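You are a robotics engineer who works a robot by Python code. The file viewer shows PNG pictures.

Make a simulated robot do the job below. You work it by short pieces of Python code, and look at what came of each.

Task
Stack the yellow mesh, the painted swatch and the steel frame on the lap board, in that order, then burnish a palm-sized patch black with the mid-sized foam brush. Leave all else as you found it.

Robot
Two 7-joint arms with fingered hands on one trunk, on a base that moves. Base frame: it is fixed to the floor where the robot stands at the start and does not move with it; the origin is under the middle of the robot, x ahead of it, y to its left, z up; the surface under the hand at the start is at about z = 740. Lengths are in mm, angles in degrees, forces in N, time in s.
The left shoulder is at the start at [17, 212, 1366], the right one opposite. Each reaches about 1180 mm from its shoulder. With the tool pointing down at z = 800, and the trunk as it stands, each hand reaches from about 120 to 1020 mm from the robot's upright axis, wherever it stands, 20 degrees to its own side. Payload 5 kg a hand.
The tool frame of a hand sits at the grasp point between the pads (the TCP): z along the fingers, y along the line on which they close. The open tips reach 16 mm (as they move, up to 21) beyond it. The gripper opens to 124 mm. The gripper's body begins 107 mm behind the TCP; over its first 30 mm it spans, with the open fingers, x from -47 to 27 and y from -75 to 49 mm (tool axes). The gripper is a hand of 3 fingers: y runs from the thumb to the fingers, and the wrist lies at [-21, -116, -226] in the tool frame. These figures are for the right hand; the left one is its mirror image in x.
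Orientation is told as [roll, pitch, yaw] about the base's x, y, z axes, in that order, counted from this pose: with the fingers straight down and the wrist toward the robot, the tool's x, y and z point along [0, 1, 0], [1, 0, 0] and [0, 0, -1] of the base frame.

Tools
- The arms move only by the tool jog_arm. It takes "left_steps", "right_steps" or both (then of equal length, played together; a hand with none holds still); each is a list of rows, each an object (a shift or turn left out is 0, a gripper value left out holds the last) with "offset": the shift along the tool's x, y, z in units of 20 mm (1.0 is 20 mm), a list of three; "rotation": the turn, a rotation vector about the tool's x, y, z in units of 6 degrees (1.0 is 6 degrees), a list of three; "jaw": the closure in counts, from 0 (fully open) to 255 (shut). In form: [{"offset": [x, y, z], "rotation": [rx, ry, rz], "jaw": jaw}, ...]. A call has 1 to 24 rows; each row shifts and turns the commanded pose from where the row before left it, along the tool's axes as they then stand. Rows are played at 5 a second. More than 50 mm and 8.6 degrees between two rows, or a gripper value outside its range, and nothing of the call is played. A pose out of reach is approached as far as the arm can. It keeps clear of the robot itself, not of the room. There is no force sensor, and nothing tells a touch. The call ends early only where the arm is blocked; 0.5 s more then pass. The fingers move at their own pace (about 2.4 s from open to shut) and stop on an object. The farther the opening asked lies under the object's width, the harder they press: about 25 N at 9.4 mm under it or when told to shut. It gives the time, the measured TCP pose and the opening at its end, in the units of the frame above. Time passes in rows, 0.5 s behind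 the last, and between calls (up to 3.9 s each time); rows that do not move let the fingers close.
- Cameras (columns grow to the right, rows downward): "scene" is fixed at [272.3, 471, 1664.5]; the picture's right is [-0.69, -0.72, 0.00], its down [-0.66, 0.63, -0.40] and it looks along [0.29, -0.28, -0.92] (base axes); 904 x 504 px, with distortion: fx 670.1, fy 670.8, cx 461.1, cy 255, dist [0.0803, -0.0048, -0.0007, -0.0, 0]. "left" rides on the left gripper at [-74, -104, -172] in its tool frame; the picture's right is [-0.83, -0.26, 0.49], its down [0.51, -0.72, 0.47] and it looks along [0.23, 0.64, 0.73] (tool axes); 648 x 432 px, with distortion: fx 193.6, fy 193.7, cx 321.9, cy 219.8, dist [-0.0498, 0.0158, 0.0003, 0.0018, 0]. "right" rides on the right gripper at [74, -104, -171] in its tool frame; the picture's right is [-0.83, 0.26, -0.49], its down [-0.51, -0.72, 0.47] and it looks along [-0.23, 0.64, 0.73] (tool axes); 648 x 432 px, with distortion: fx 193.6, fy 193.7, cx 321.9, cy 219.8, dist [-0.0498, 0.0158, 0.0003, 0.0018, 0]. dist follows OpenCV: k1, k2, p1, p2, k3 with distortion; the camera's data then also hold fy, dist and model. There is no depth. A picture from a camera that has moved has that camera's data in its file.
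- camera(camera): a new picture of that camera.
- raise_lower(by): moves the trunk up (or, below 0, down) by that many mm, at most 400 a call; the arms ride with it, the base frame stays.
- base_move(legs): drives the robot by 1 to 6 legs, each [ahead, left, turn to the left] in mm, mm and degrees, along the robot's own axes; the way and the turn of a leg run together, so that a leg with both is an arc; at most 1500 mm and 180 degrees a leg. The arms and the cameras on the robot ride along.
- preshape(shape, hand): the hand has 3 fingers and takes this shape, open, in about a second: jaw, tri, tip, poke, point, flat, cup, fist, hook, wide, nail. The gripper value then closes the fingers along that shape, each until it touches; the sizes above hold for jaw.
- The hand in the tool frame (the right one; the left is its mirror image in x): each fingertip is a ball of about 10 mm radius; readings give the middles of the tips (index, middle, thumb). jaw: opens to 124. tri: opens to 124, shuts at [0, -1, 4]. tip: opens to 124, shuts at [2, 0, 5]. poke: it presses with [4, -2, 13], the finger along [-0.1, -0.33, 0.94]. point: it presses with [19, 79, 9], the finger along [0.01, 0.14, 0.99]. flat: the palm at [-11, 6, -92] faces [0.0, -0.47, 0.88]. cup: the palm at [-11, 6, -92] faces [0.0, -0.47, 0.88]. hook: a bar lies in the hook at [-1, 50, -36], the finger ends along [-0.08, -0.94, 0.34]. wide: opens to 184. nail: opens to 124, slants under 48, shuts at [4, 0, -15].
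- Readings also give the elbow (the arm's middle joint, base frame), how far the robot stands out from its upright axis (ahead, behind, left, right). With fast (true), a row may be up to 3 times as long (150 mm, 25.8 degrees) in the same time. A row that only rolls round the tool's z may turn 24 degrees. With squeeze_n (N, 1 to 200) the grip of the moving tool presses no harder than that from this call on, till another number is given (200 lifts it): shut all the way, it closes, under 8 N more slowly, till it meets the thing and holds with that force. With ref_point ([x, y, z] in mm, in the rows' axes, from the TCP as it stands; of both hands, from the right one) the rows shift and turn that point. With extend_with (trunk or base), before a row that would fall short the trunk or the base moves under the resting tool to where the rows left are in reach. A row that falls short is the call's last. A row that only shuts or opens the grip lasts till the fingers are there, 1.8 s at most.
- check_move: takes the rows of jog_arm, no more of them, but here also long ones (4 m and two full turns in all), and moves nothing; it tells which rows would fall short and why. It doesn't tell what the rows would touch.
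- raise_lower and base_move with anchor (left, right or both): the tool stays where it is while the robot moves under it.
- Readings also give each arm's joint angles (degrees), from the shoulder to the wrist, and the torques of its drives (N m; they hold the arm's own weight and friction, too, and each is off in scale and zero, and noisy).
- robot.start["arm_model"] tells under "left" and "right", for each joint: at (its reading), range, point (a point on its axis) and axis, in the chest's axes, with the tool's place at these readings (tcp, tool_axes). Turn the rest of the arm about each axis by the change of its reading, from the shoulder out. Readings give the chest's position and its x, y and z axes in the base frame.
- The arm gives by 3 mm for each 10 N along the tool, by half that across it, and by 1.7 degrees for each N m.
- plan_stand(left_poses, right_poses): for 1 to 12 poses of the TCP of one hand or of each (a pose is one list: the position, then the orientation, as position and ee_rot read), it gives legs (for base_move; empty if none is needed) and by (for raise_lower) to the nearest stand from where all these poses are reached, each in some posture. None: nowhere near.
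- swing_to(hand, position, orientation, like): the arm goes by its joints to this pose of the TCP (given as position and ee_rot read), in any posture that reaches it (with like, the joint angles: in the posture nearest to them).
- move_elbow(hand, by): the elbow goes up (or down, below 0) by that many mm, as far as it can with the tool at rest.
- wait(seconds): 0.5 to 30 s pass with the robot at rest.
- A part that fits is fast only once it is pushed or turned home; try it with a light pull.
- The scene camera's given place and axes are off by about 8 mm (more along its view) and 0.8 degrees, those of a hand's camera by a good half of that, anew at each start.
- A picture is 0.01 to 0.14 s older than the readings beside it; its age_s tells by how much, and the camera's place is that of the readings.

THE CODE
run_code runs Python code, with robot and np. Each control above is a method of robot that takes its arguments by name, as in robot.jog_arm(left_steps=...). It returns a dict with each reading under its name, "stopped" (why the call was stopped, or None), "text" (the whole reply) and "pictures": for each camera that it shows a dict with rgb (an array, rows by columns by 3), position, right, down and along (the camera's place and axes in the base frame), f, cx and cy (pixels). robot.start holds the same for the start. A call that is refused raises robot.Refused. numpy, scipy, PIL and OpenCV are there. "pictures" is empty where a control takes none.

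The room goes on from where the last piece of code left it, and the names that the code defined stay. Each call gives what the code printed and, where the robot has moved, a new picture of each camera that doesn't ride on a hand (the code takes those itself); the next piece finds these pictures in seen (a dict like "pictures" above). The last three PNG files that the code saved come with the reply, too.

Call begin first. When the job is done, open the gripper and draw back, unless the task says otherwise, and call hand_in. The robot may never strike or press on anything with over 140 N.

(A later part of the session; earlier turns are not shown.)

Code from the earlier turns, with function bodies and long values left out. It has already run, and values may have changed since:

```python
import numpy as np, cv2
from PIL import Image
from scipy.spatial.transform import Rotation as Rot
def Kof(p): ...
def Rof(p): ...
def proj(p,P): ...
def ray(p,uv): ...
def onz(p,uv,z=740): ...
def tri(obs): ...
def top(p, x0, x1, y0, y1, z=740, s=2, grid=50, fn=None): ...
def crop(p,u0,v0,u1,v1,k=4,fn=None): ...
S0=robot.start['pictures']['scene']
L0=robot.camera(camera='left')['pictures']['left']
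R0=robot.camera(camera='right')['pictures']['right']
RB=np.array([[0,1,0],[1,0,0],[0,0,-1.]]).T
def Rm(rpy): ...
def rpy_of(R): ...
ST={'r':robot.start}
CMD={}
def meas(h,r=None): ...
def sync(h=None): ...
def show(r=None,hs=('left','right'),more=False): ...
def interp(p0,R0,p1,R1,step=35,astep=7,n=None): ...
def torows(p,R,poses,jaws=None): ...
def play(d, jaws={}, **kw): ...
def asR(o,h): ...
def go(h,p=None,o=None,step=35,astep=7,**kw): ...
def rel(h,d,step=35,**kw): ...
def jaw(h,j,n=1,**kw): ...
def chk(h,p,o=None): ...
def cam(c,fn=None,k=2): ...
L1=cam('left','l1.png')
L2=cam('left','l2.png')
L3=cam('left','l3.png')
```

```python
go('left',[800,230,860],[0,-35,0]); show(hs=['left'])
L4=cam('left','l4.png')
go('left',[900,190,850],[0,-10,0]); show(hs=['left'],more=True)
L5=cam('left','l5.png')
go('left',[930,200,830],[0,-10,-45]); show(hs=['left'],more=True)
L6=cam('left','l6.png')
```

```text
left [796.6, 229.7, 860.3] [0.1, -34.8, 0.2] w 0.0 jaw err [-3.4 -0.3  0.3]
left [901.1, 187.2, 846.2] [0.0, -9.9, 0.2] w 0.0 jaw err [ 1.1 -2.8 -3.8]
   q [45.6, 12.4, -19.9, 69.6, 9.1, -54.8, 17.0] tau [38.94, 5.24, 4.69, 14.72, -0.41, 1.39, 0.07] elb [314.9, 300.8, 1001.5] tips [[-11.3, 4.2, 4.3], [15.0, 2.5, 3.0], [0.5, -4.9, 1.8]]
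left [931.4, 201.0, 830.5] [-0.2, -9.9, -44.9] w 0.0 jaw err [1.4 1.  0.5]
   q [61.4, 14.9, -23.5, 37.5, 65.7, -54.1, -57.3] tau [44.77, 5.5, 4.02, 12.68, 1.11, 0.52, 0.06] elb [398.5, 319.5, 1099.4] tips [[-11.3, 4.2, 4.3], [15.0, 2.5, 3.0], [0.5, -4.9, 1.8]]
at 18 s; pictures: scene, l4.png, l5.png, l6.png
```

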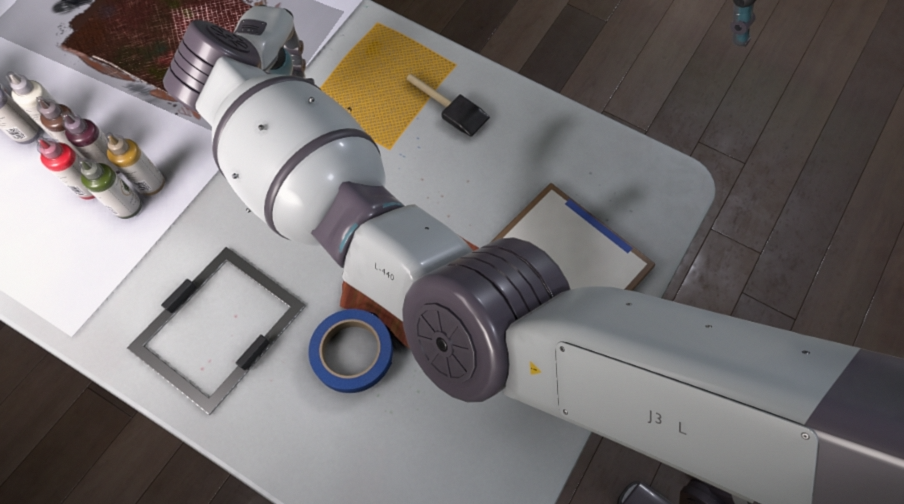

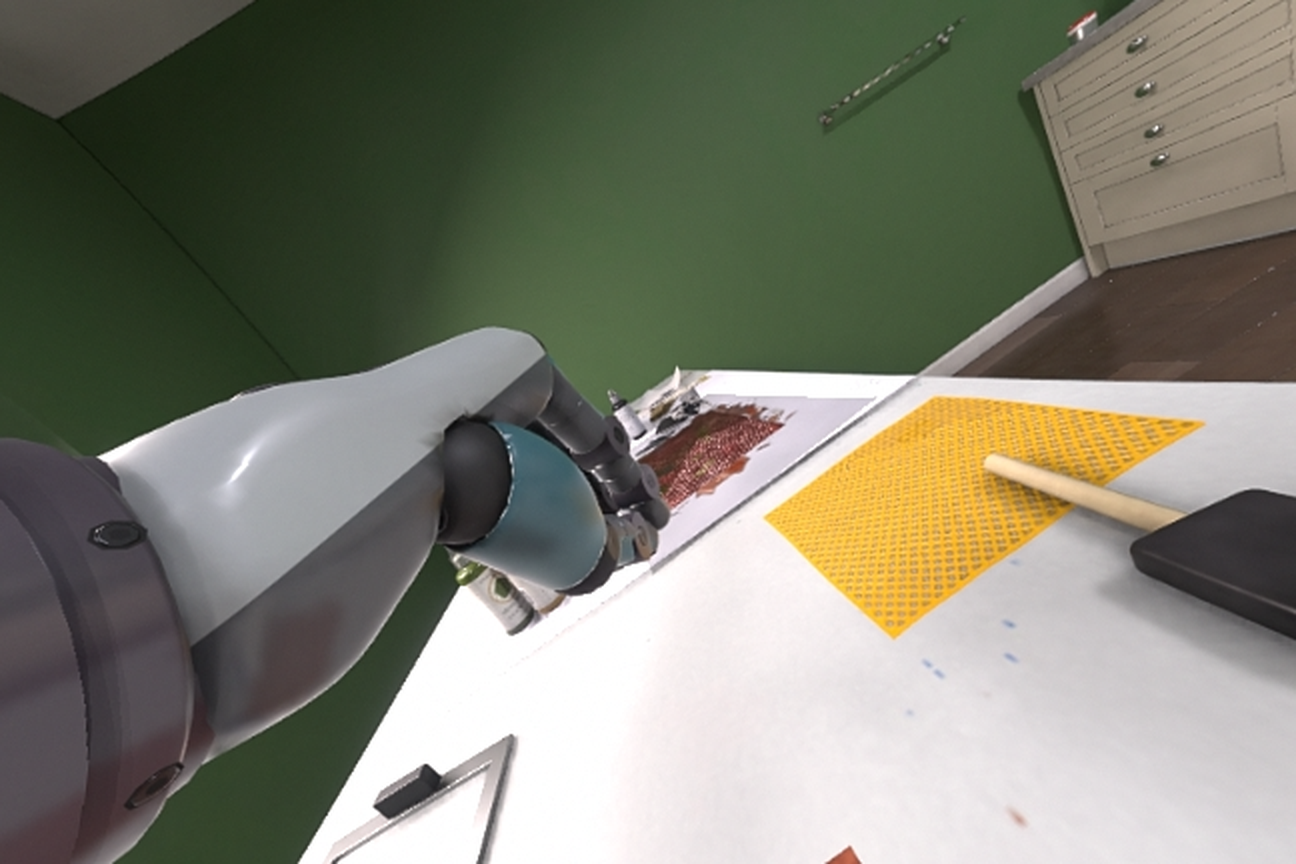

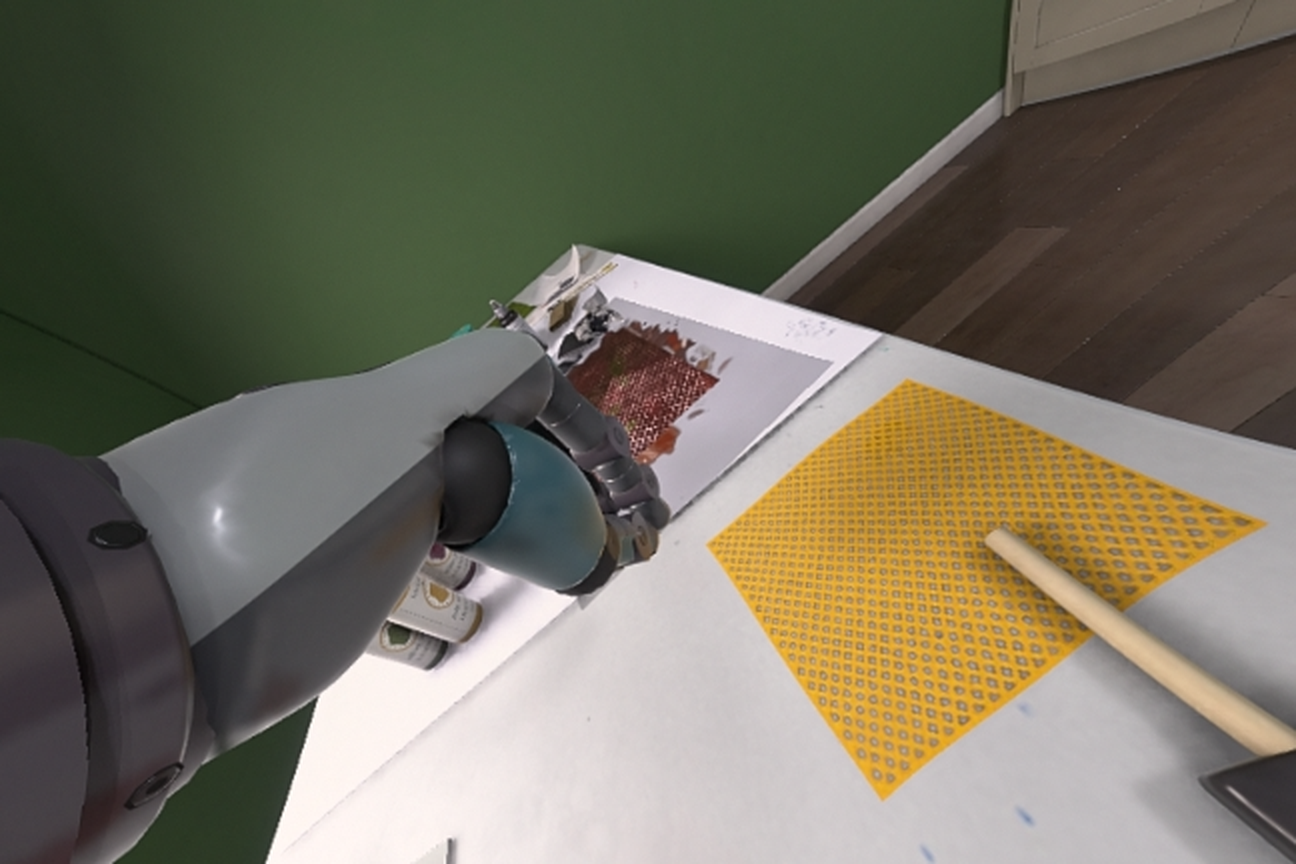

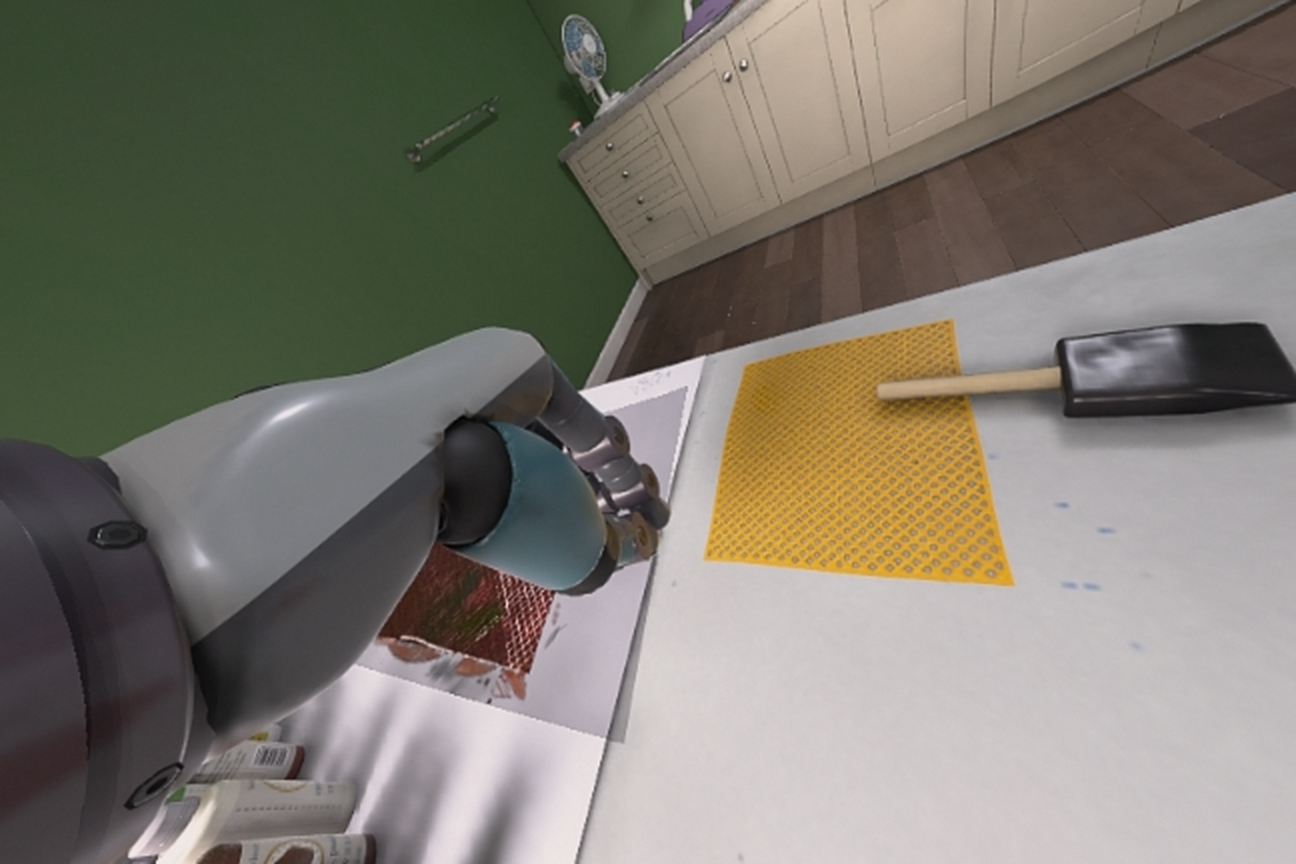

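```python
go('left',[750,330,900],[0,0,0]); go('left',[520,560,930],[0,0,0])
from scipy.optimize import least_squares
def h2(d,k=2,off=(0,0)): return {n:((v[0]+.5)/k-.5+off[0],(v[1]+.5)/k-.5+off[1]) for n,v in d.items()}
OBS=[]
s=h2(dict(mA=(106,556),mB=(524,72),mC=(1002,327),mD=(601,843),s1=(766,650),s2=(767,769),s3=(773,824),s4=(662,867),s5=(684,879),s6=(655,951)),6,(290,10))
s.update(h2(dict(fFR=(465,267),fNR=(785,500),fNL=(399,940),fFL=(68,670),wFR=(1135,83),wNR=(1476,269),wNL=(1207,680),pFL=(1371,430)),4,(110,180)))
s.update(h2(dict(pFR=(1105,378))))
OBS.append(('scene',S0,s))
OBS.append(('left',L4,h2(dict(mA=(764,517),mB=(935,396),mC=(1206,423),mD=(893,639),s1=(1014,562),s2=(1009,623),s3=(1011,657),s4=(928,664),s5=(938,674),s6=(910,712),fFR=(512,734),wFR=(850,846)))))
OBS.append(('left',L5,h2(dict(mA=(706,544),mB=(907,378),mC=(1268,523),mD=(884,801),s1=(1026,709),s2=(1024,816),s4=(926,853),fFR=(453,838)))))
OBS.append(('left',L6,h2(dict(mA=(705,560),mB=(745,365),mC=(953,320),mD=(1014,586),s1=(993,456),s2=(1062,505),s3=(1106,530),s4=(1069,585),s5=(1091,587),s6=(1136,646)))))
OBS.append(('left',L3,h2(dict(mA=(826,383),mC=(1067,284),mD=(915,393),wFR=(901,444),wNL=(834,721),fNL=(528,683),fNR=(701,575),pFL=(1015,583)))))
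OBS.append(('left',L2,h2(dict(mA=(733,183),mB=(853,71),mC=(1002,54),mD=(835,207),wFR=(824,275),wNR=(1028,346),wNL=(790,556),pFL=(932,429),fFR=(585,350)))))
OBS.append(('left',L1,h2(dict(mA=(773,205),mB=(891,96),mC=(1047,88),mD=(883,235),wFR=(877,304),wNR=(1093,384),wNL=(866,582),pFL=(1003,463),fFR=(632,370),fNR=(696,455)))))
OBS.append(('left',L0,h2(dict(mA=(863,185),mB=(965,93),mC=(1115,81),mD=(972,205),wFR=(975,258),wNR=(1171,300),wNL=(999,446),pFL=(1105,357),fFR=(750,321),fNR=(829,378),fNL=(699,479),fFL=(646,407)))))
OBS.append(('right',R0,h2(dict(mA=(556,286),mD=(526,371),wFR=(436,388),wNR=(368,543),pFL=(224,517),pFR=(540,637),fFR=(294,199),fNR=(160,279)))))
def corr(p,d):
    q=dict(p); R=Rof(p)
    q['position']=np.array(p['position'])+R.T@d[:3]
    R2=Rot.from_rotvec(np.radians(d[3:6])).as_matrix()@R
    q['right'],q['down'],q['along']=R2
    return q
def bundle(OBS,zfix={}):
    names=sorted({n for _,_,o in OBS for n in o})
    X0=[]
    for n in names:
        ob=[(p,np.array(o[n])) for _,p,o in OBS if n in o]
        X0.append(tri(ob)[0] if len(ob)>1 else onz(*ob[0])[0])
    cams=['scene','left','right']; sig={'scene':[6,6,10,.6,.6,.6],'left':[3,3,4,.4,.4,.4],'right':[3,3,4,.4,.4,.4]}
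    def f(x):
        D={c:x[6*i:6*i+6] for i,c in enumerate(cams)}
        E=x[18:18+6*len(OBS)].reshape(-1,6)
        X=dict(zip(names,x[18+6*len(OBS):].reshape(-1,3)))
        res=[D[c]/np.array(sig[c]) for c in cams]
        for (c,p,o),e in zip(OBS,E):
            res.append(e/np.array([.5,.5,.5,.1,.1,.1])*(10 if c=='scene' else 1))
            q=corr(p,D[c]+e); ks=list(o)
            res.append(((proj(q,[X[k] for k in ks])-np.array([o[k] for k in ks]))/.5).ravel())
        res.append(np.array([(X[k][2]-z)/sg for k,(z,sg) in zfix.items()]))
        return np.concatenate(res)
    x0=np.r_[np.zeros(18+6*len(OBS)),np.ravel(X0)]
    r=least_squares(f,x0,loss='soft_l1',x_scale='jac'); x=r.x
    print('rms',np.sqrt(np.mean(r.fun**2)),'max',np.abs(r.fun).max())
    return {c:x[6*i:6*i+6] for i,c in enumerate(cams)},dict(zip(names,x[18+6*len(OBS):].reshape(-1,3)))
DC,X=bundle(OBS)
np.set_printoptions(suppress=True,precision=2,linewidth=160)
print(DC)
for k,v in X.items(): print(k,v)
```

```text
STOPPED stopped in row 6 (left hand): the arm was blocked; the commanded pose is now the measured one
clock: 21.6
left_position: [665.0, 416.4, 913.6]
left_ee_rot: [-0.2, -0.7, -0.1]
left_width: 0.0
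left_shape: jaw
left_fingertips: [[-11.3, 4.2, 4.3], [15.0, 2.5, 3.0], [0.5, -4.9, 1.8]]
left_joint angles: [22.2, 43.1, -7.3, 104.8, 36.1, -71.0, 16.3]
left_joint torques: [19.45, 25.2, 10.94, 10.65, -0.29, 1.1, 0.02]
left_elbow: [127.9, 532.5, 1030.3]
right_position: [557.7, -261.1, 917.4]
right_ee_rot: [0.0, 0.1, 0.0]
right_width: 123.9
right_shape: jaw
right_fingertips: [[9.2, 71.2, 4.1], [-15.8, 72.0, 4.7], [0.0, -71.7, 2.5]]
right_joint angles: [17.6, 42.3, -18.9, 125.5, 23.6, -80.8, 36.4]
ri
rms 0.6194875599267493 max 2.5995942641943657
{'scene': array([-4.81, -5.77, 16.6 , -0.21, -0.08, -0.01]), 'left': array([ 1.7 , -4.16,  4.79, -0.25,  0.01, -0.06]), 'right': array([ 4.11,  1.64, -5.7 , -0.22,  0.01, -0.18])}
fFL [790.35 614.42 742.86]
fFR [821.5  428.85 744.38]
fNL [635.42 587.53 746.19]
fNR [669.28 401.95 745.23]
mA [941.34 180.14 744.12]
mB [989.02 -10.8  744.67]
mC [829.74 -48.32 744.36]
mD [782.73 143.57 743.15]
pFL [540.26 235.77 757.09]
pFR [549.78  19.95 764.78]
s1 [796.8   71.18 743.46]
s2 [769.01  96.45 742.92]
s3 [755.17 106.31 742.8 ]
s4 [765.53 136.65 742.12]
s5 [759.23 135.25 742.53]
s6 [748.06 155.06 742.52]
wFR [710.95 199.58 743.03]
wNL [515.35 338.55 750.29]
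wNR [563.44 160.48 744.28]
at 22 s; pictures: scene
```

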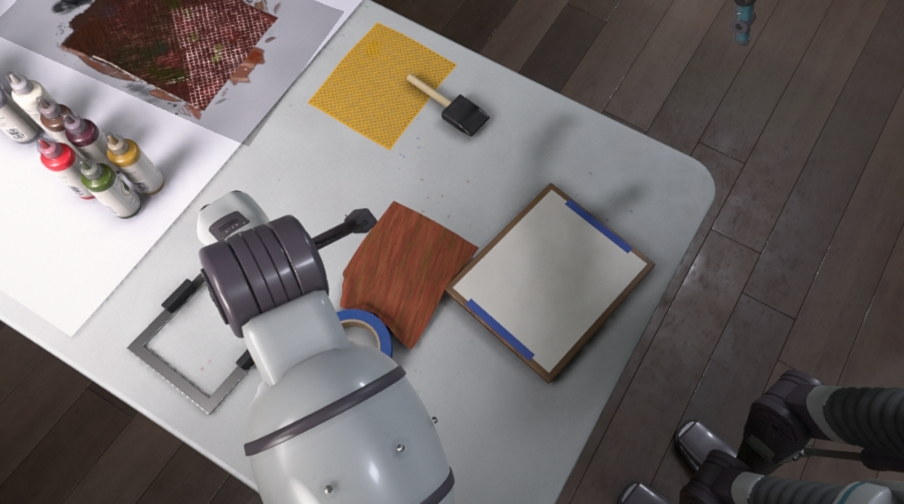

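```python
print(ST['r']['text'])
def C(p,c): return corr(p,DC[c])
l0=C(L0,'left')
print(onz(l0,np.array([[660,705],[700,790],[735,855]])/2,0))
print(onz(C(L2,'left'),np.array([[860,50],[920,10]])/2,0))
L7=cam('left','l7.png'); R7=cam('right','r7.png')
```

```text
clock: 21.6
left_position: [665.0, 416.4, 913.6]
left_ee_rot: [-0.2, -0.7, -0.1]
left_width: 0.0
left_shape: jaw
left_fingertips: [[-11.3, 4.2, 4.3], [15.0, 2.5, 3.0], [0.5, -4.9, 1.8]]
left_joint angles: [22.2, 43.1, -7.3, 104.8, 36.1, -71.0, 16.3]
left_joint torques: [19.45, 25.2, 10.94, 10.65, -0.29, 1.1, 0.02]
left_elbow: [127.9, 532.5, 1030.3]
right_position: [557.7, -261.1, 917.4]
right_ee_rot: [0.0, 0.1, 0.0]
right_width: 123.9
right_shape: jaw
right_fingertips: [[9.2, 71.2, 4.1], [-15.8, 72.0, 4.7], [0.0, -71.7, 2.5]]
right_joint angles: [17.6, 42.3, -18.9, 125.5, 23.6, -80.8, 36.4]
right_joint torques: [25.31, 19.27, 9.65, 10.43, -0.96, 0.77, -0.25]
right_elbow: [95.6, -527.6, 1011.0]
left joints allow a turn about the tool's z of: [200.0, -220.0]
trunk travel left (down, up): [-549.0, 14.0]
robot x, y, heading: [2.0, -0.4, -0.2]
stands out: [720.0, 260.0, 625.0, 621.0]
chest position: [-0.2, -2.5, 1369.7]
chest axes: [[0.984, -0.0019, -0.1782], [0.0021, 1.0, 0.001], [0.1782, -0.0013, 0.984]]
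stopped in row 6 (left hand): the arm was blocked; the commanded pose is now the measured one
[[ 531.92 1089.5     0.  ]
 [ 335.29 1041.8     0.  ]
 [ 214.33 1002.24    0.  ]]
[[ 2816.96 -1169.98     0.  ]
 [ 2756.36 -1429.31     0.  ]]
at 22 s; pictures: l7.png, r7.png
```

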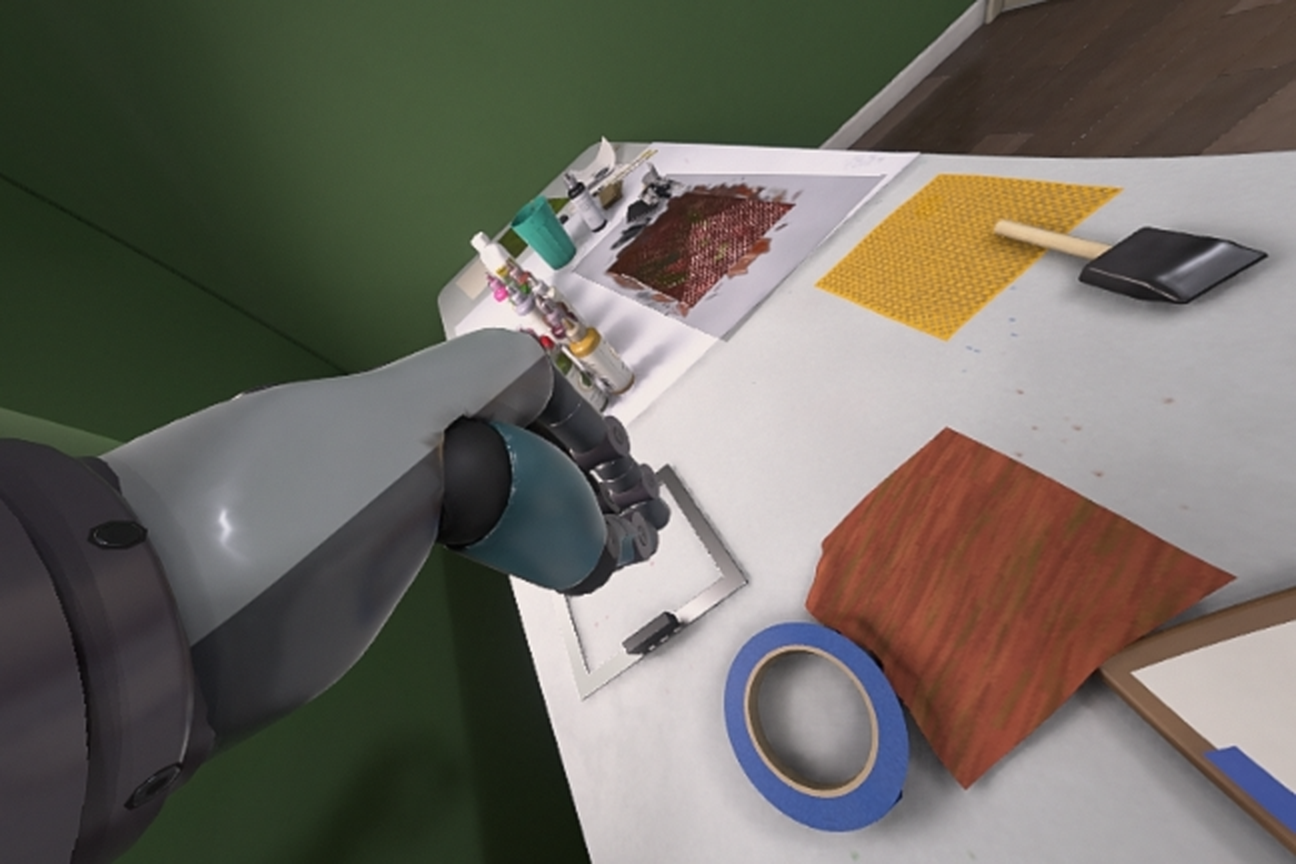

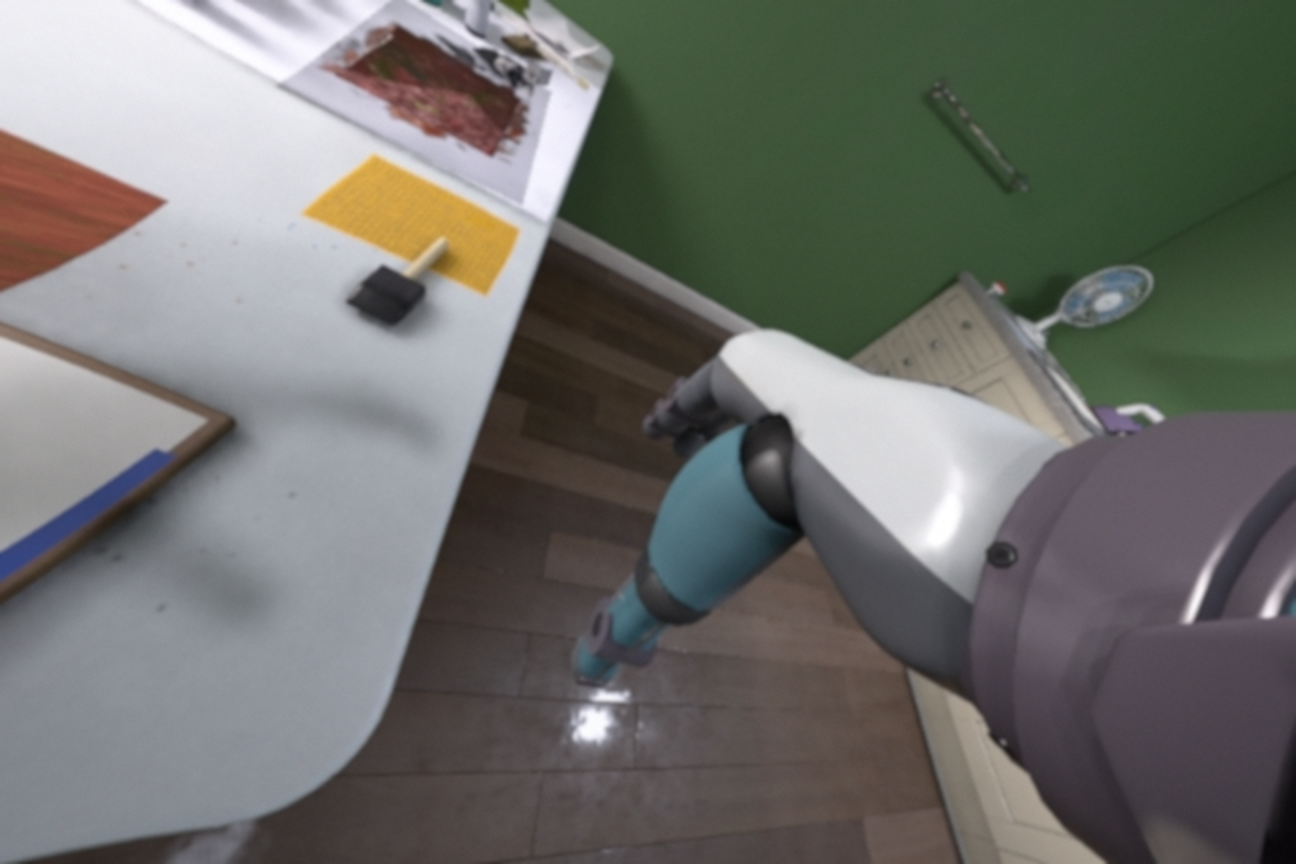

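```python
print(chk('right',[500,-80,1000],[0,-25,100]))
print(chk('right',[500,-80,1000],[0,-25,80]))
```

```text
every row is in reach
right fingertips at the last pose, as now bent (base frame): [[478.0, -17.0, 1026.0], [502.0, -11.0, 1025.0], [509.0, -144.0, 967.0]]
every row is in reach
right fingertips at the last pose, as now bent (base frame): [[501.0, -14.0, 1026.0], [526.0, -17.0, 1025.0], [487.0, -144.0, 967.0]]
at 22 s; pictures: scene
```

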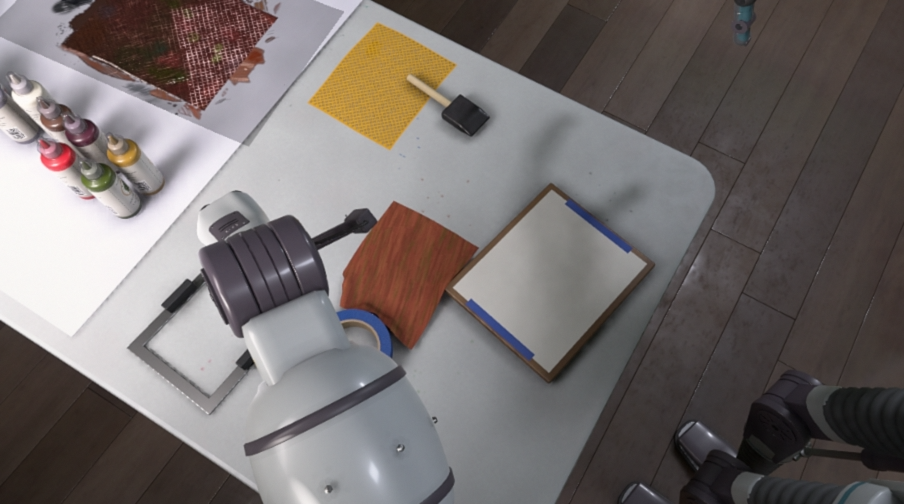

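```python
go('right',[500,-120,1000],[0,-30,90],step=25,astep=6); show(more=True)
R8=cam('right','r8.png')
print(proj(R8,[ST['r']['left_elbow']])*2)
```

```text
left [664.8, 416.2, 913.9] [-0.2, -0.7, -0.1] w 0.0 jaw err [-0.2 -0.2  0.3]
   q [22.3, 43.1, -7.3, 104.8, 36.1, -71.0, 16.3] tau [19.79, 25.87, 10.82, 10.47, -0.16, 1.19, 0.0] elb [127.9, 532.5, 1030.3] tips [[-11.3, 4.2, 4.3], [15.0, 2.5, 3.0], [0.5, -4.9, 1.8]]
right [498.1, -120.5, 1001.0] [-0.2, -30.3, 90.1] w 123.9 jaw err [-1.9 -0.5  1. ]
   q [27.0, 47.2, -24.2, 113.3, 108.3, -65.7, -62.2] tau [28.09, 21.23, 11.61, 9.01, 2.47, 0.48, -0.35] elb [146.3, -556.1, 1054.4] tips [[9.2, 71.2, 4.1], [-15.8, 72.0, 4.7], [0.0, -71.7, 2.5]]
[[484.73 217.75]]
at 25 s; pictures: scene, r8.png
```

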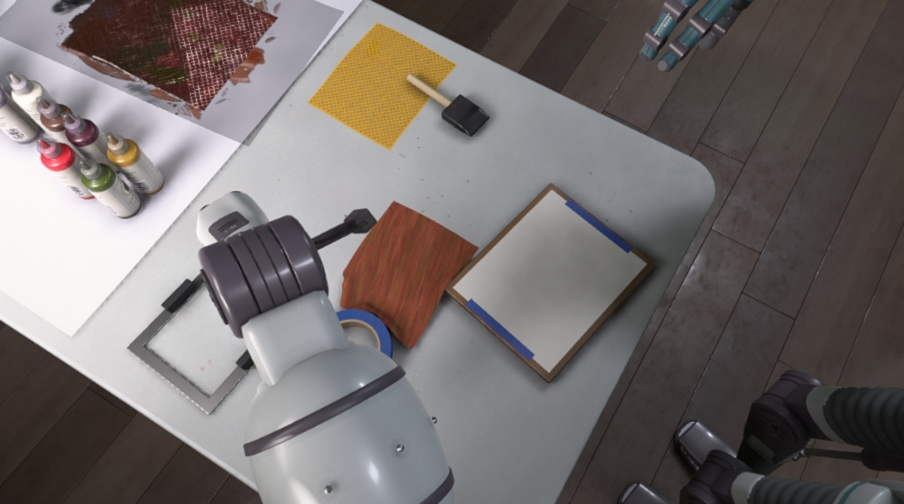

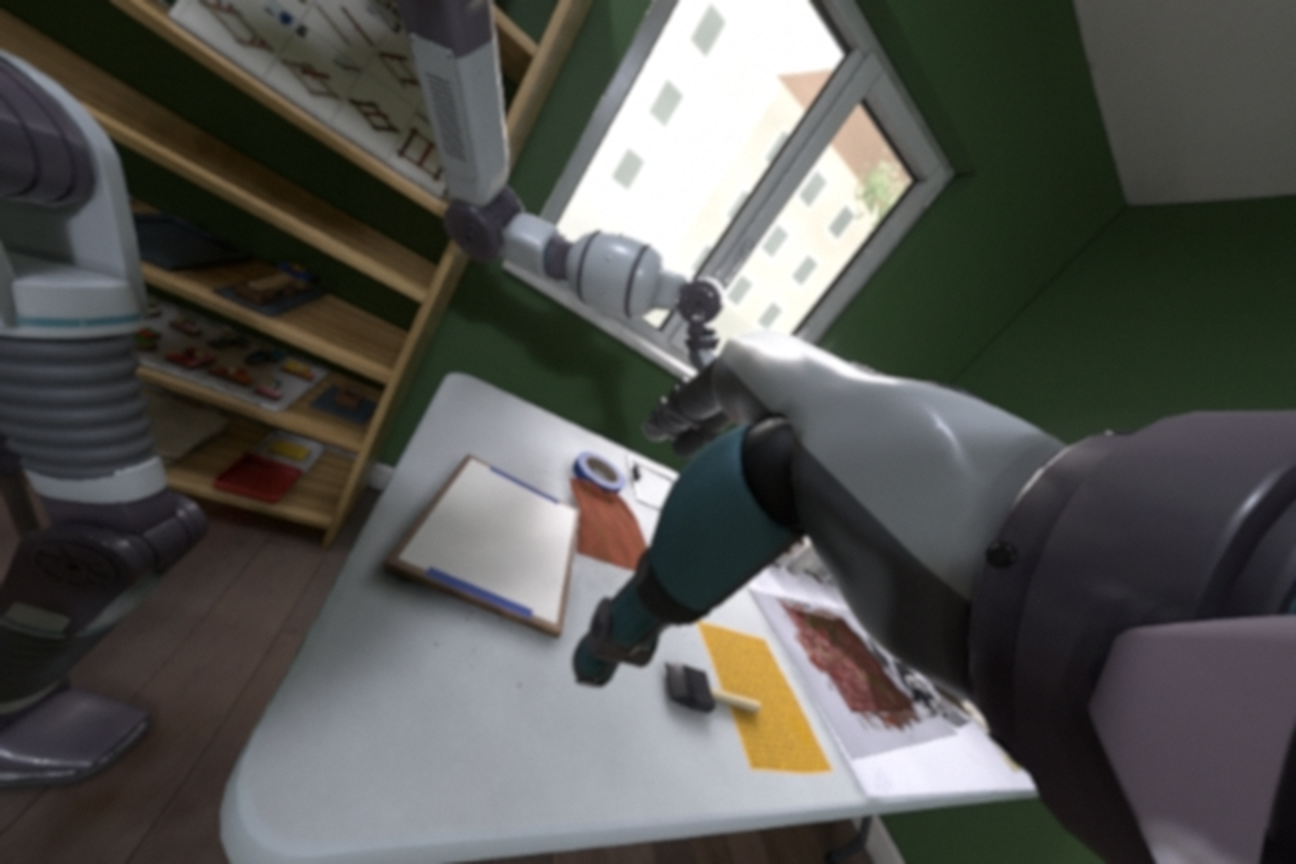

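```python
r8=C(R8,'right')
print(onz(r8,np.array([[327,546],[375,487]])/2,0))
P=onz(r8,np.array([[327,546]])/2,0)[0]
im=np.array(Image.fromarray(R8['rgb']).resize((1296,864),Image.LANCZOS))
for z in range(0,1800,100):
    u=proj(r8,[[P[0],P[1],z]])[0]*2; cv2.circle(im,tuple(int(a) for a in u),2,(255,0,0),-1)
Image.fromarray(im[:600,:700]).resize((1400,1200),Image.LANCZOS).save('c1.png')
```

```text
[[ 65.42 618.94   0.  ]
 [ 19.05 925.93   0.  ]]
at 25 s; pictures: c1.png
```

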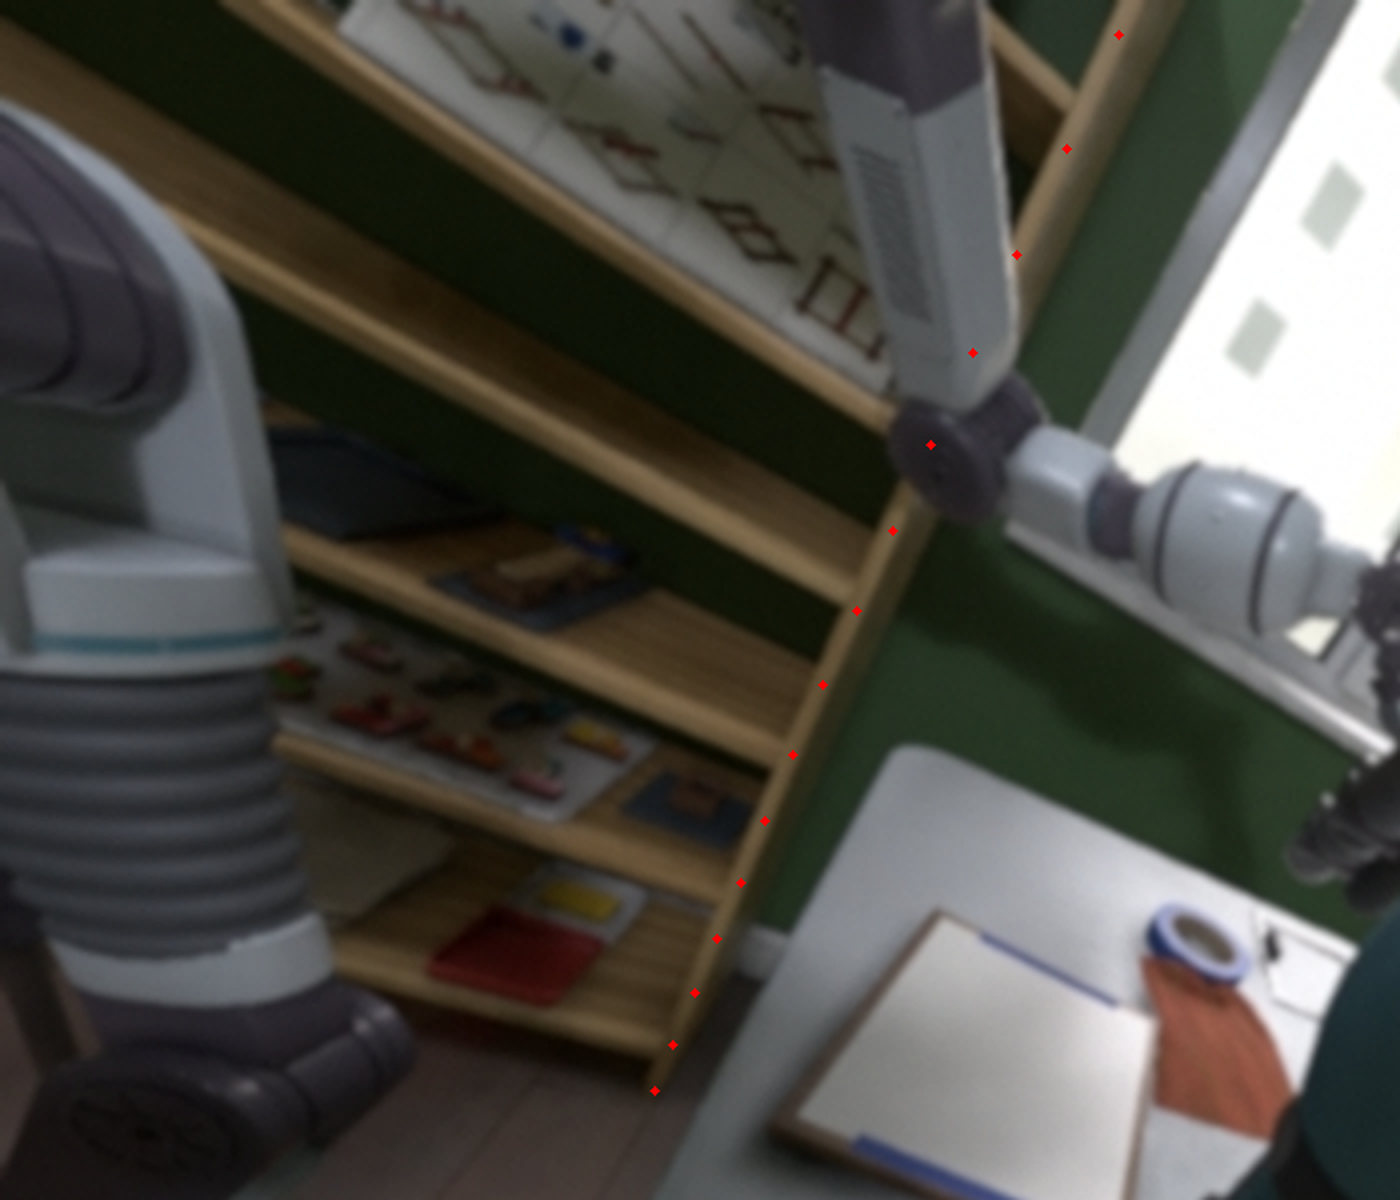

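```python
r=robot.move_elbow(hand='left',by=-70); ST['r']=r; show(more=True); print(r['stands out'])
go('right',[520,-260,980],[0,0,0],step=25,astep=7)
print(chk('right',[480,-380,980],[0,0,-90]))
```

```text
left [663.5, 416.4, 916.1] [-0.3, -0.7, -0.1] w 0.0 jaw err [-1.5  0.   2.5]
   q [22.3, 26.1, 7.2, 104.8, 27.2, -80.8, 0.3] tau [22.3, 18.02, 5.09, 12.49, -0.01, 1.04, 0.08] elb [142.3, 425.0, 957.7] tips [[-11.3, 4.2, 4.3], [15.0, 2.5, 3.0], [0.5, -4.9, 1.8]]
right [498.0, -119.8, 1001.2] [-0.2, -30.4, 90.0] w 123.9 jaw err [-2.   0.2  1.2]
   q [26.8, 47.3, -24.0, 113.4, 108.4, -65.5, -62.3] tau [28.19, 20.07, 10.82, 9.17, 2.28, 0.52, -0.28] elb [142.0, -552.4, 1054.1] tips [[9.2, 71.2, 4.1], [-15.8, 72.0, 4.7], [0.0, -71.7, 2.5]]
[719.0, 260.0, 514.0, 650.0]
every row is in reach
right fingertips at the last pose, as now bent (base frame): [[487.0, -451.0, 973.0], [462.0, -452.0, 972.0], [478.0, -308.0, 976.0]]
at 30 s; pictures: scene
```

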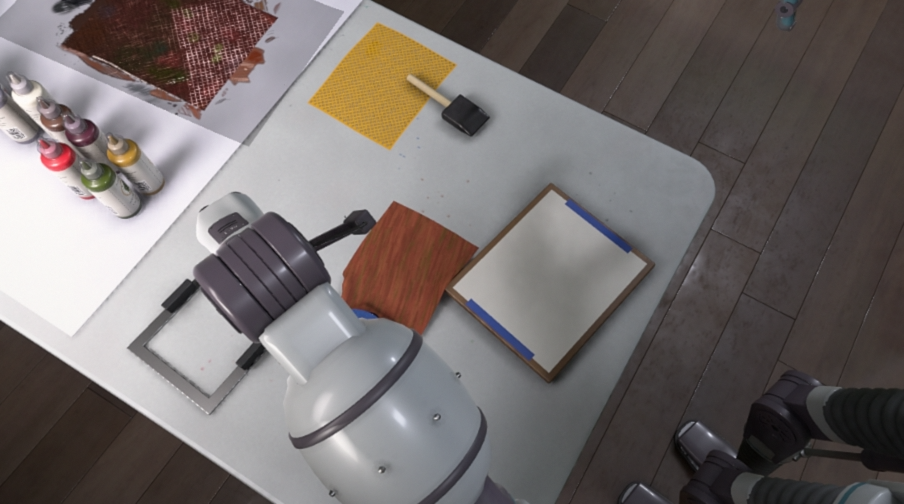

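```python
go('right',[520,-330,980],[0,0,-90],step=25,astep=7); show(more=True)
R9=cam('right','r9.png')
```

```text
left [663.4, 416.0, 915.9] [-0.3, -0.7, -0.1] w 0.0 jaw err [-1.6 -0.4  2.3]
   q [22.2, 26.1, 7.2, 104.8, 27.2, -80.7, 0.4] tau [22.15, 17.65, 5.86, 12.28, 0.06, 1.08, 0.05] elb [142.0, 425.9, 956.5] tips [[-11.3, 4.2, 4.3], [15.0, 2.5, 3.0], [0.5, -4.9, 1.8]]
right [517.8, -330.0, 977.3] [0.2, 0.2, -89.8] w 124.0 jaw err [-2.2  0.  -2.7]
   q [81.6, 57.7, -90.3, 122.5, 56.9, -115.3, 153.4] tau [36.84, 5.29, 13.06, 4.18, -1.03, -1.53, -0.25] elb [287.0, -596.7, 1274.1] tips [[9.2, 71.2, 4.1], [-15.8, 72.0, 4.7], [0.0, -71.7, 2.5]]
at 34 s; pictures: scene, r9.png
```

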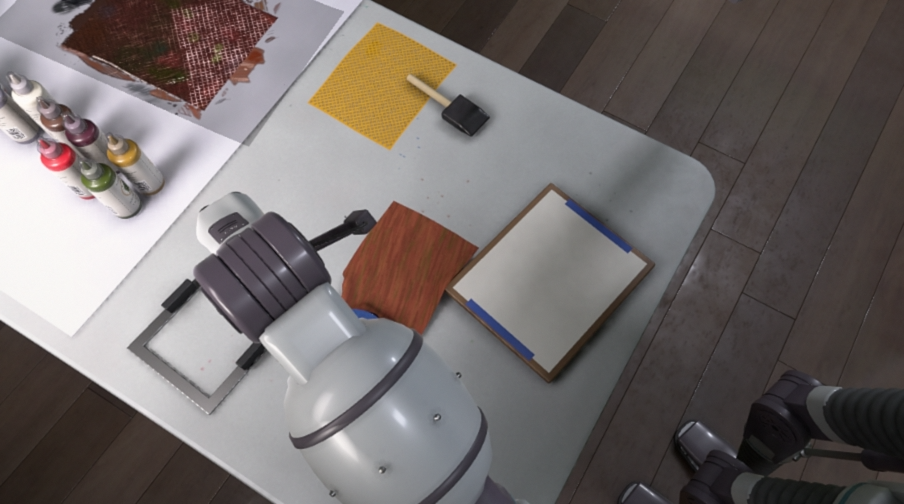

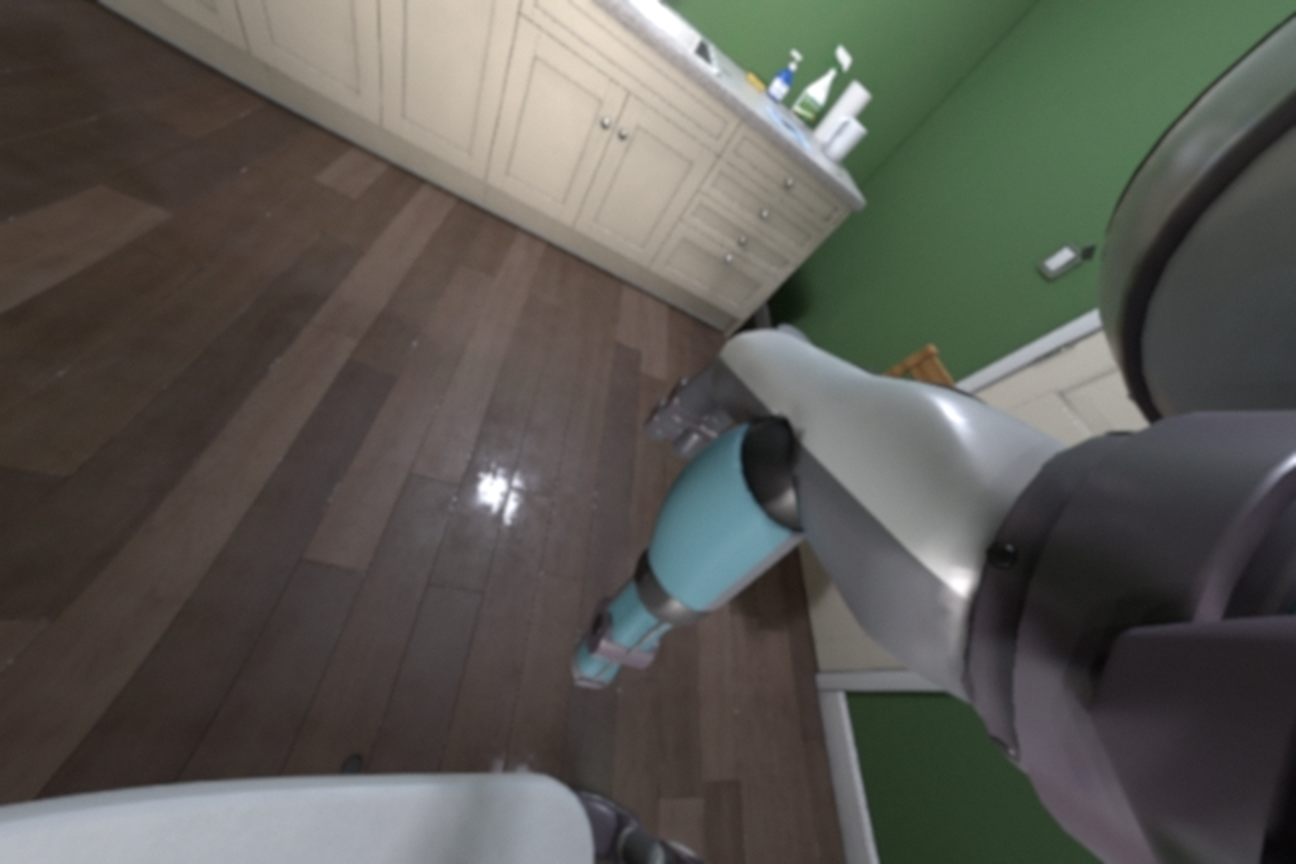

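```python
go('right',[520,-230,980],[0,0,0],step=25,astep=7)
go('left',[640,400,980],[0,0,0],step=20); show(more=True)
r=robot.base_move(legs=[[20,-160,0]]); ST['r']=r; print(r['text']); sync()
```

```text
left [637.2, 400.3, 979.2] [0.0, 0.2, -0.1] w 0.0 jaw err [-2.8  0.3 -0.8]
   q [23.8, 27.1, 7.9, 112.6, 28.0, -90.4, 3.6] tau [22.1, 17.92, 5.57, 11.22, 0.06, 1.06, 0.11] elb [151.2, 435.6, 965.3] tips [[-11.3, 4.2, 4.3], [15.0, 2.5, 3.0], [0.5, -4.9, 1.8]]
right [519.6, -228.2, 978.7] [0.3, 0.0, -0.2] w 124.0 jaw err [-0.4  1.8 -1.3]
   q [89.2, 67.4, -103.3, 134.6, 32.3, -67.2, 82.5] tau [31.0, 2.96, 12.91, 5.38, -1.44, -0.17, -0.43] elb [228.3, -639.7, 1320.7] tips [[9.2, 71.2, 4.1], [-15.8, 72.0, 4.7], [0.0, -71.7, 2.5]]
clock: 40.7
left_position: [658.1, 245.2, 978.6]
left_ee_rot: [-0.1, 0.3, -0.2]
left_width: 0.0
left_shape: jaw
left_fingertips: [[-11.3, 4.2, 4.3], [15.0, 2.5, 3.0], [0.5, -4.9, 1.8]]
left_joint angles: [23.8, 27.1, 7.9, 112.5, 28.0, -90.4, 3.6]
left_joint torques: [21.67, 16.71, 5.55, 11.35, 0.06, 1.16, 0.07]
left_elbow: [172.8, 278.4, 965.6]
right_position: [538.4, -384.9, 979.0]
right_ee_rot: [0.3, -0.2, -0.3]
right_width: 124.0
right_shape: jaw
right_fingertips: [[9.2, 71.2, 4.1], [-15.8, 72.0, 4.7], [0.0, -71.7, 2.5]]
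right_joint angles: [89.2, 67.4, -103.3, 134.6, 32.3, -67.2, 82.5]
right_joint torques: [31.26, 2.88, 11.8, 5.11, -1.66, -0.18, -0.31]
right_elbow: [246.7, -795.8, 1316.4]
trunk travel left (down, up): [-550.0, 14.0]
robot x, y, heading: [21.3, -153.7, -0.1]
stands out: [693.0, 260.0, 514.0, 718.0]
chest position: [16.4, -154.9, 1370.9]
chest axes: [[0.9844, -0.0039, -0.1757], [0.0037, 1.0, -0.0015], [0.1757, 0.0008, 0.9844]]
at 41 s; pictures: scene
```

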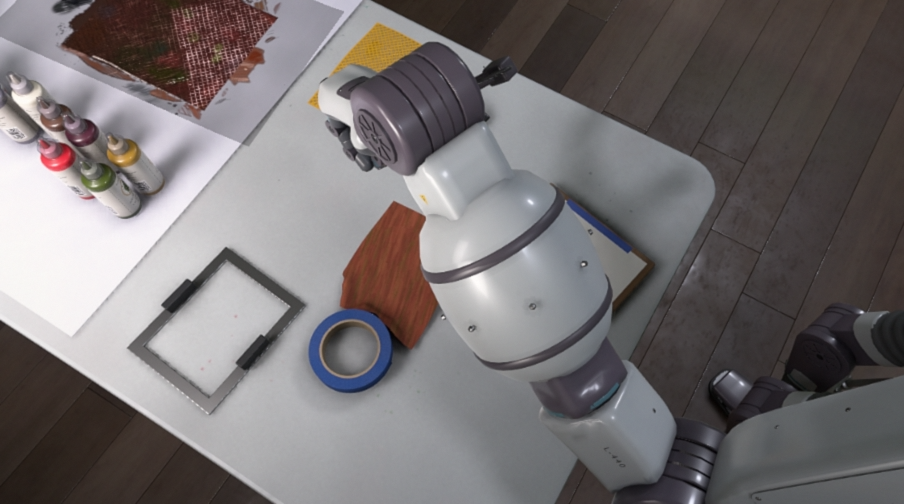

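```python
r=robot.move_elbow(hand='right',by=-300); ST['r']=r; show(more=True)
go('left',[600,380,950],[0,0,0],step=25); show(hs=['left'],more=True)
go('left',[500,500,930],[0,0,0],step=25); show(hs=['left'],more=True)
print(chk('right',[810,-20,880],[0,0,90]))
```

```text
left [658.7, 241.8, 978.6] [0.0, 0.3, -0.2] w 0.0 jaw err [ 0.6 -3.4  0. ]
   q [23.7, 27.1, 7.9, 112.5, 28.0, -90.4, 3.6] tau [22.42, 16.7, 5.36, 11.63, -0.13, 1.1, 0.1] elb [171.5, 274.8, 963.3] tips [[-11.3, 4.2, 4.3], [15.0, 2.5, 3.0], [0.5, -4.9, 1.8]]
right [539.6, -386.1, 977.4] [0.4, -0.1, -0.3] w 124.0 jaw err [ 1.2 -1.2 -1.6]
   q [20.7, 43.7, -20.6, 134.6, 25.1, -89.9, 42.1] tau [24.9, 18.14, 9.88, 9.36, -1.02, 0.72, -0.21] elb [132.1, -689.8, 1028.4] tips [[9.2, 71.2, 4.1], [-15.8, 72.0, 4.7], [0.0, -71.7, 2.5]]
left [598.2, 376.7, 950.4] [-0.1, -0.2, -0.3] w 0.0 jaw err [-1.8 -3.3  0.4]
   q [13.6, 32.7, 22.0, 108.7, 38.9, -84.1, -7.4] tau [16.68, 24.25, 6.94, 11.68, 0.18, 1.15, 0.13] elb [93.2, 324.1, 974.7] tips [[-11.3, 4.2, 4.3], [15.0, 2.5, 3.0], [0.5, -4.9, 1.8]]
left [499.1, 497.8, 930.6] [-0.1, -0.3, -0.3] w 0.0 jaw err [-0.9 -2.2  0.6]
   q [1.8, 34.9, 38.0, 105.1, 49.9, -81.1, -20.1] tau [9.3, 29.2, 7.33, 11.44, 0.44, 0.96, 0.13] elb [10.1, 347.6, 984.0] tips [[-11.3, 4.2, 4.3], [15.0, 2.5, 3.0], [0.5, -4.9, 1.8]]
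every row is in reach
right fingertips at the last pose, as now bent (base frame): [[801.0, 49.0, 876.0], [826.0, 50.0, 875.0], [810.0, -94.0, 878.0]]
at 48 s; pictures: scene
```

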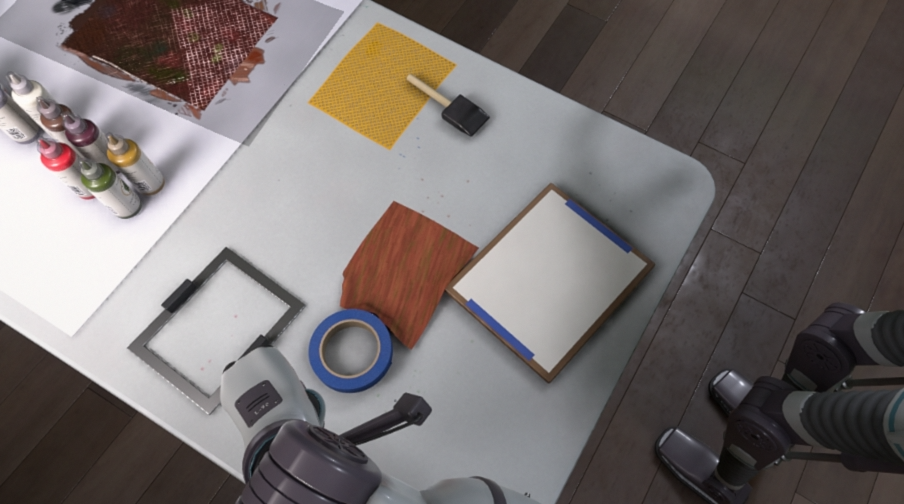

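```python
go('right',[560,-40,880],[0,0,20],step=30); show(hs=['right'],more=True)
R10=cam('right','r10.png')
go('right',[740,-60,850],[0,0,45],step=30); show(hs=['right'],more=True)
R11=cam('right','r11.png')
go('right',[860,-20,830],[0,0,90],step=30); show(hs=['right'],more=True)
R12=cam('right','r12.png')
```

```text
right [562.2, -44.5, 880.1] [-0.1, 0.0, 19.8] w 124.0 jaw err [ 2.2 -4.5  0.1]
   q [33.7, 13.3, -51.3, 113.4, 6.1, -86.5, 36.4] tau [31.7, -10.88, 7.65, 12.69, -0.74, 0.86, -0.3] elb [242.5, -451.4, 945.5] tips [[9.2, 71.2, 4.1], [-15.8, 72.0, 4.7], [0.0, -71.7, 2.5]]
right [740.1, -62.4, 851.2] [-0.1, 0.1, 44.9] w 124.0 jaw err [ 0.1 -2.4  1.2]
   q [49.5, 13.8, -49.1, 84.0, 37.2, -64.3, 1.0] tau [45.05, -6.88, 10.41, 13.19, 0.37, 1.06, -0.23] elb [352.0, -462.0, 1017.2] tips [[9.2, 71.2, 4.1], [-15.8, 72.0, 4.7], [0.0, -71.7, 2.5]]
right [854.8, -24.5, 829.8] [0.1, -0.1, 88.0] w 124.0 jaw err [-5.2 -4.5 -0.2]
   q [75.5, -10.1, -48.2, 12.4, 78.8, -65.2, -81.8] tau [58.19, -9.78, 4.09, 11.53, 1.92, -0.31, -0.3] elb [468.2, -259.8, 1196.1] tips [[9.2, 71.2, 4.1], [-15.8, 72.0, 4.7], [0.0, -71.7, 2.5]]
at 55 s; pictures: scene, r10.png, r11.png, r12.png
```

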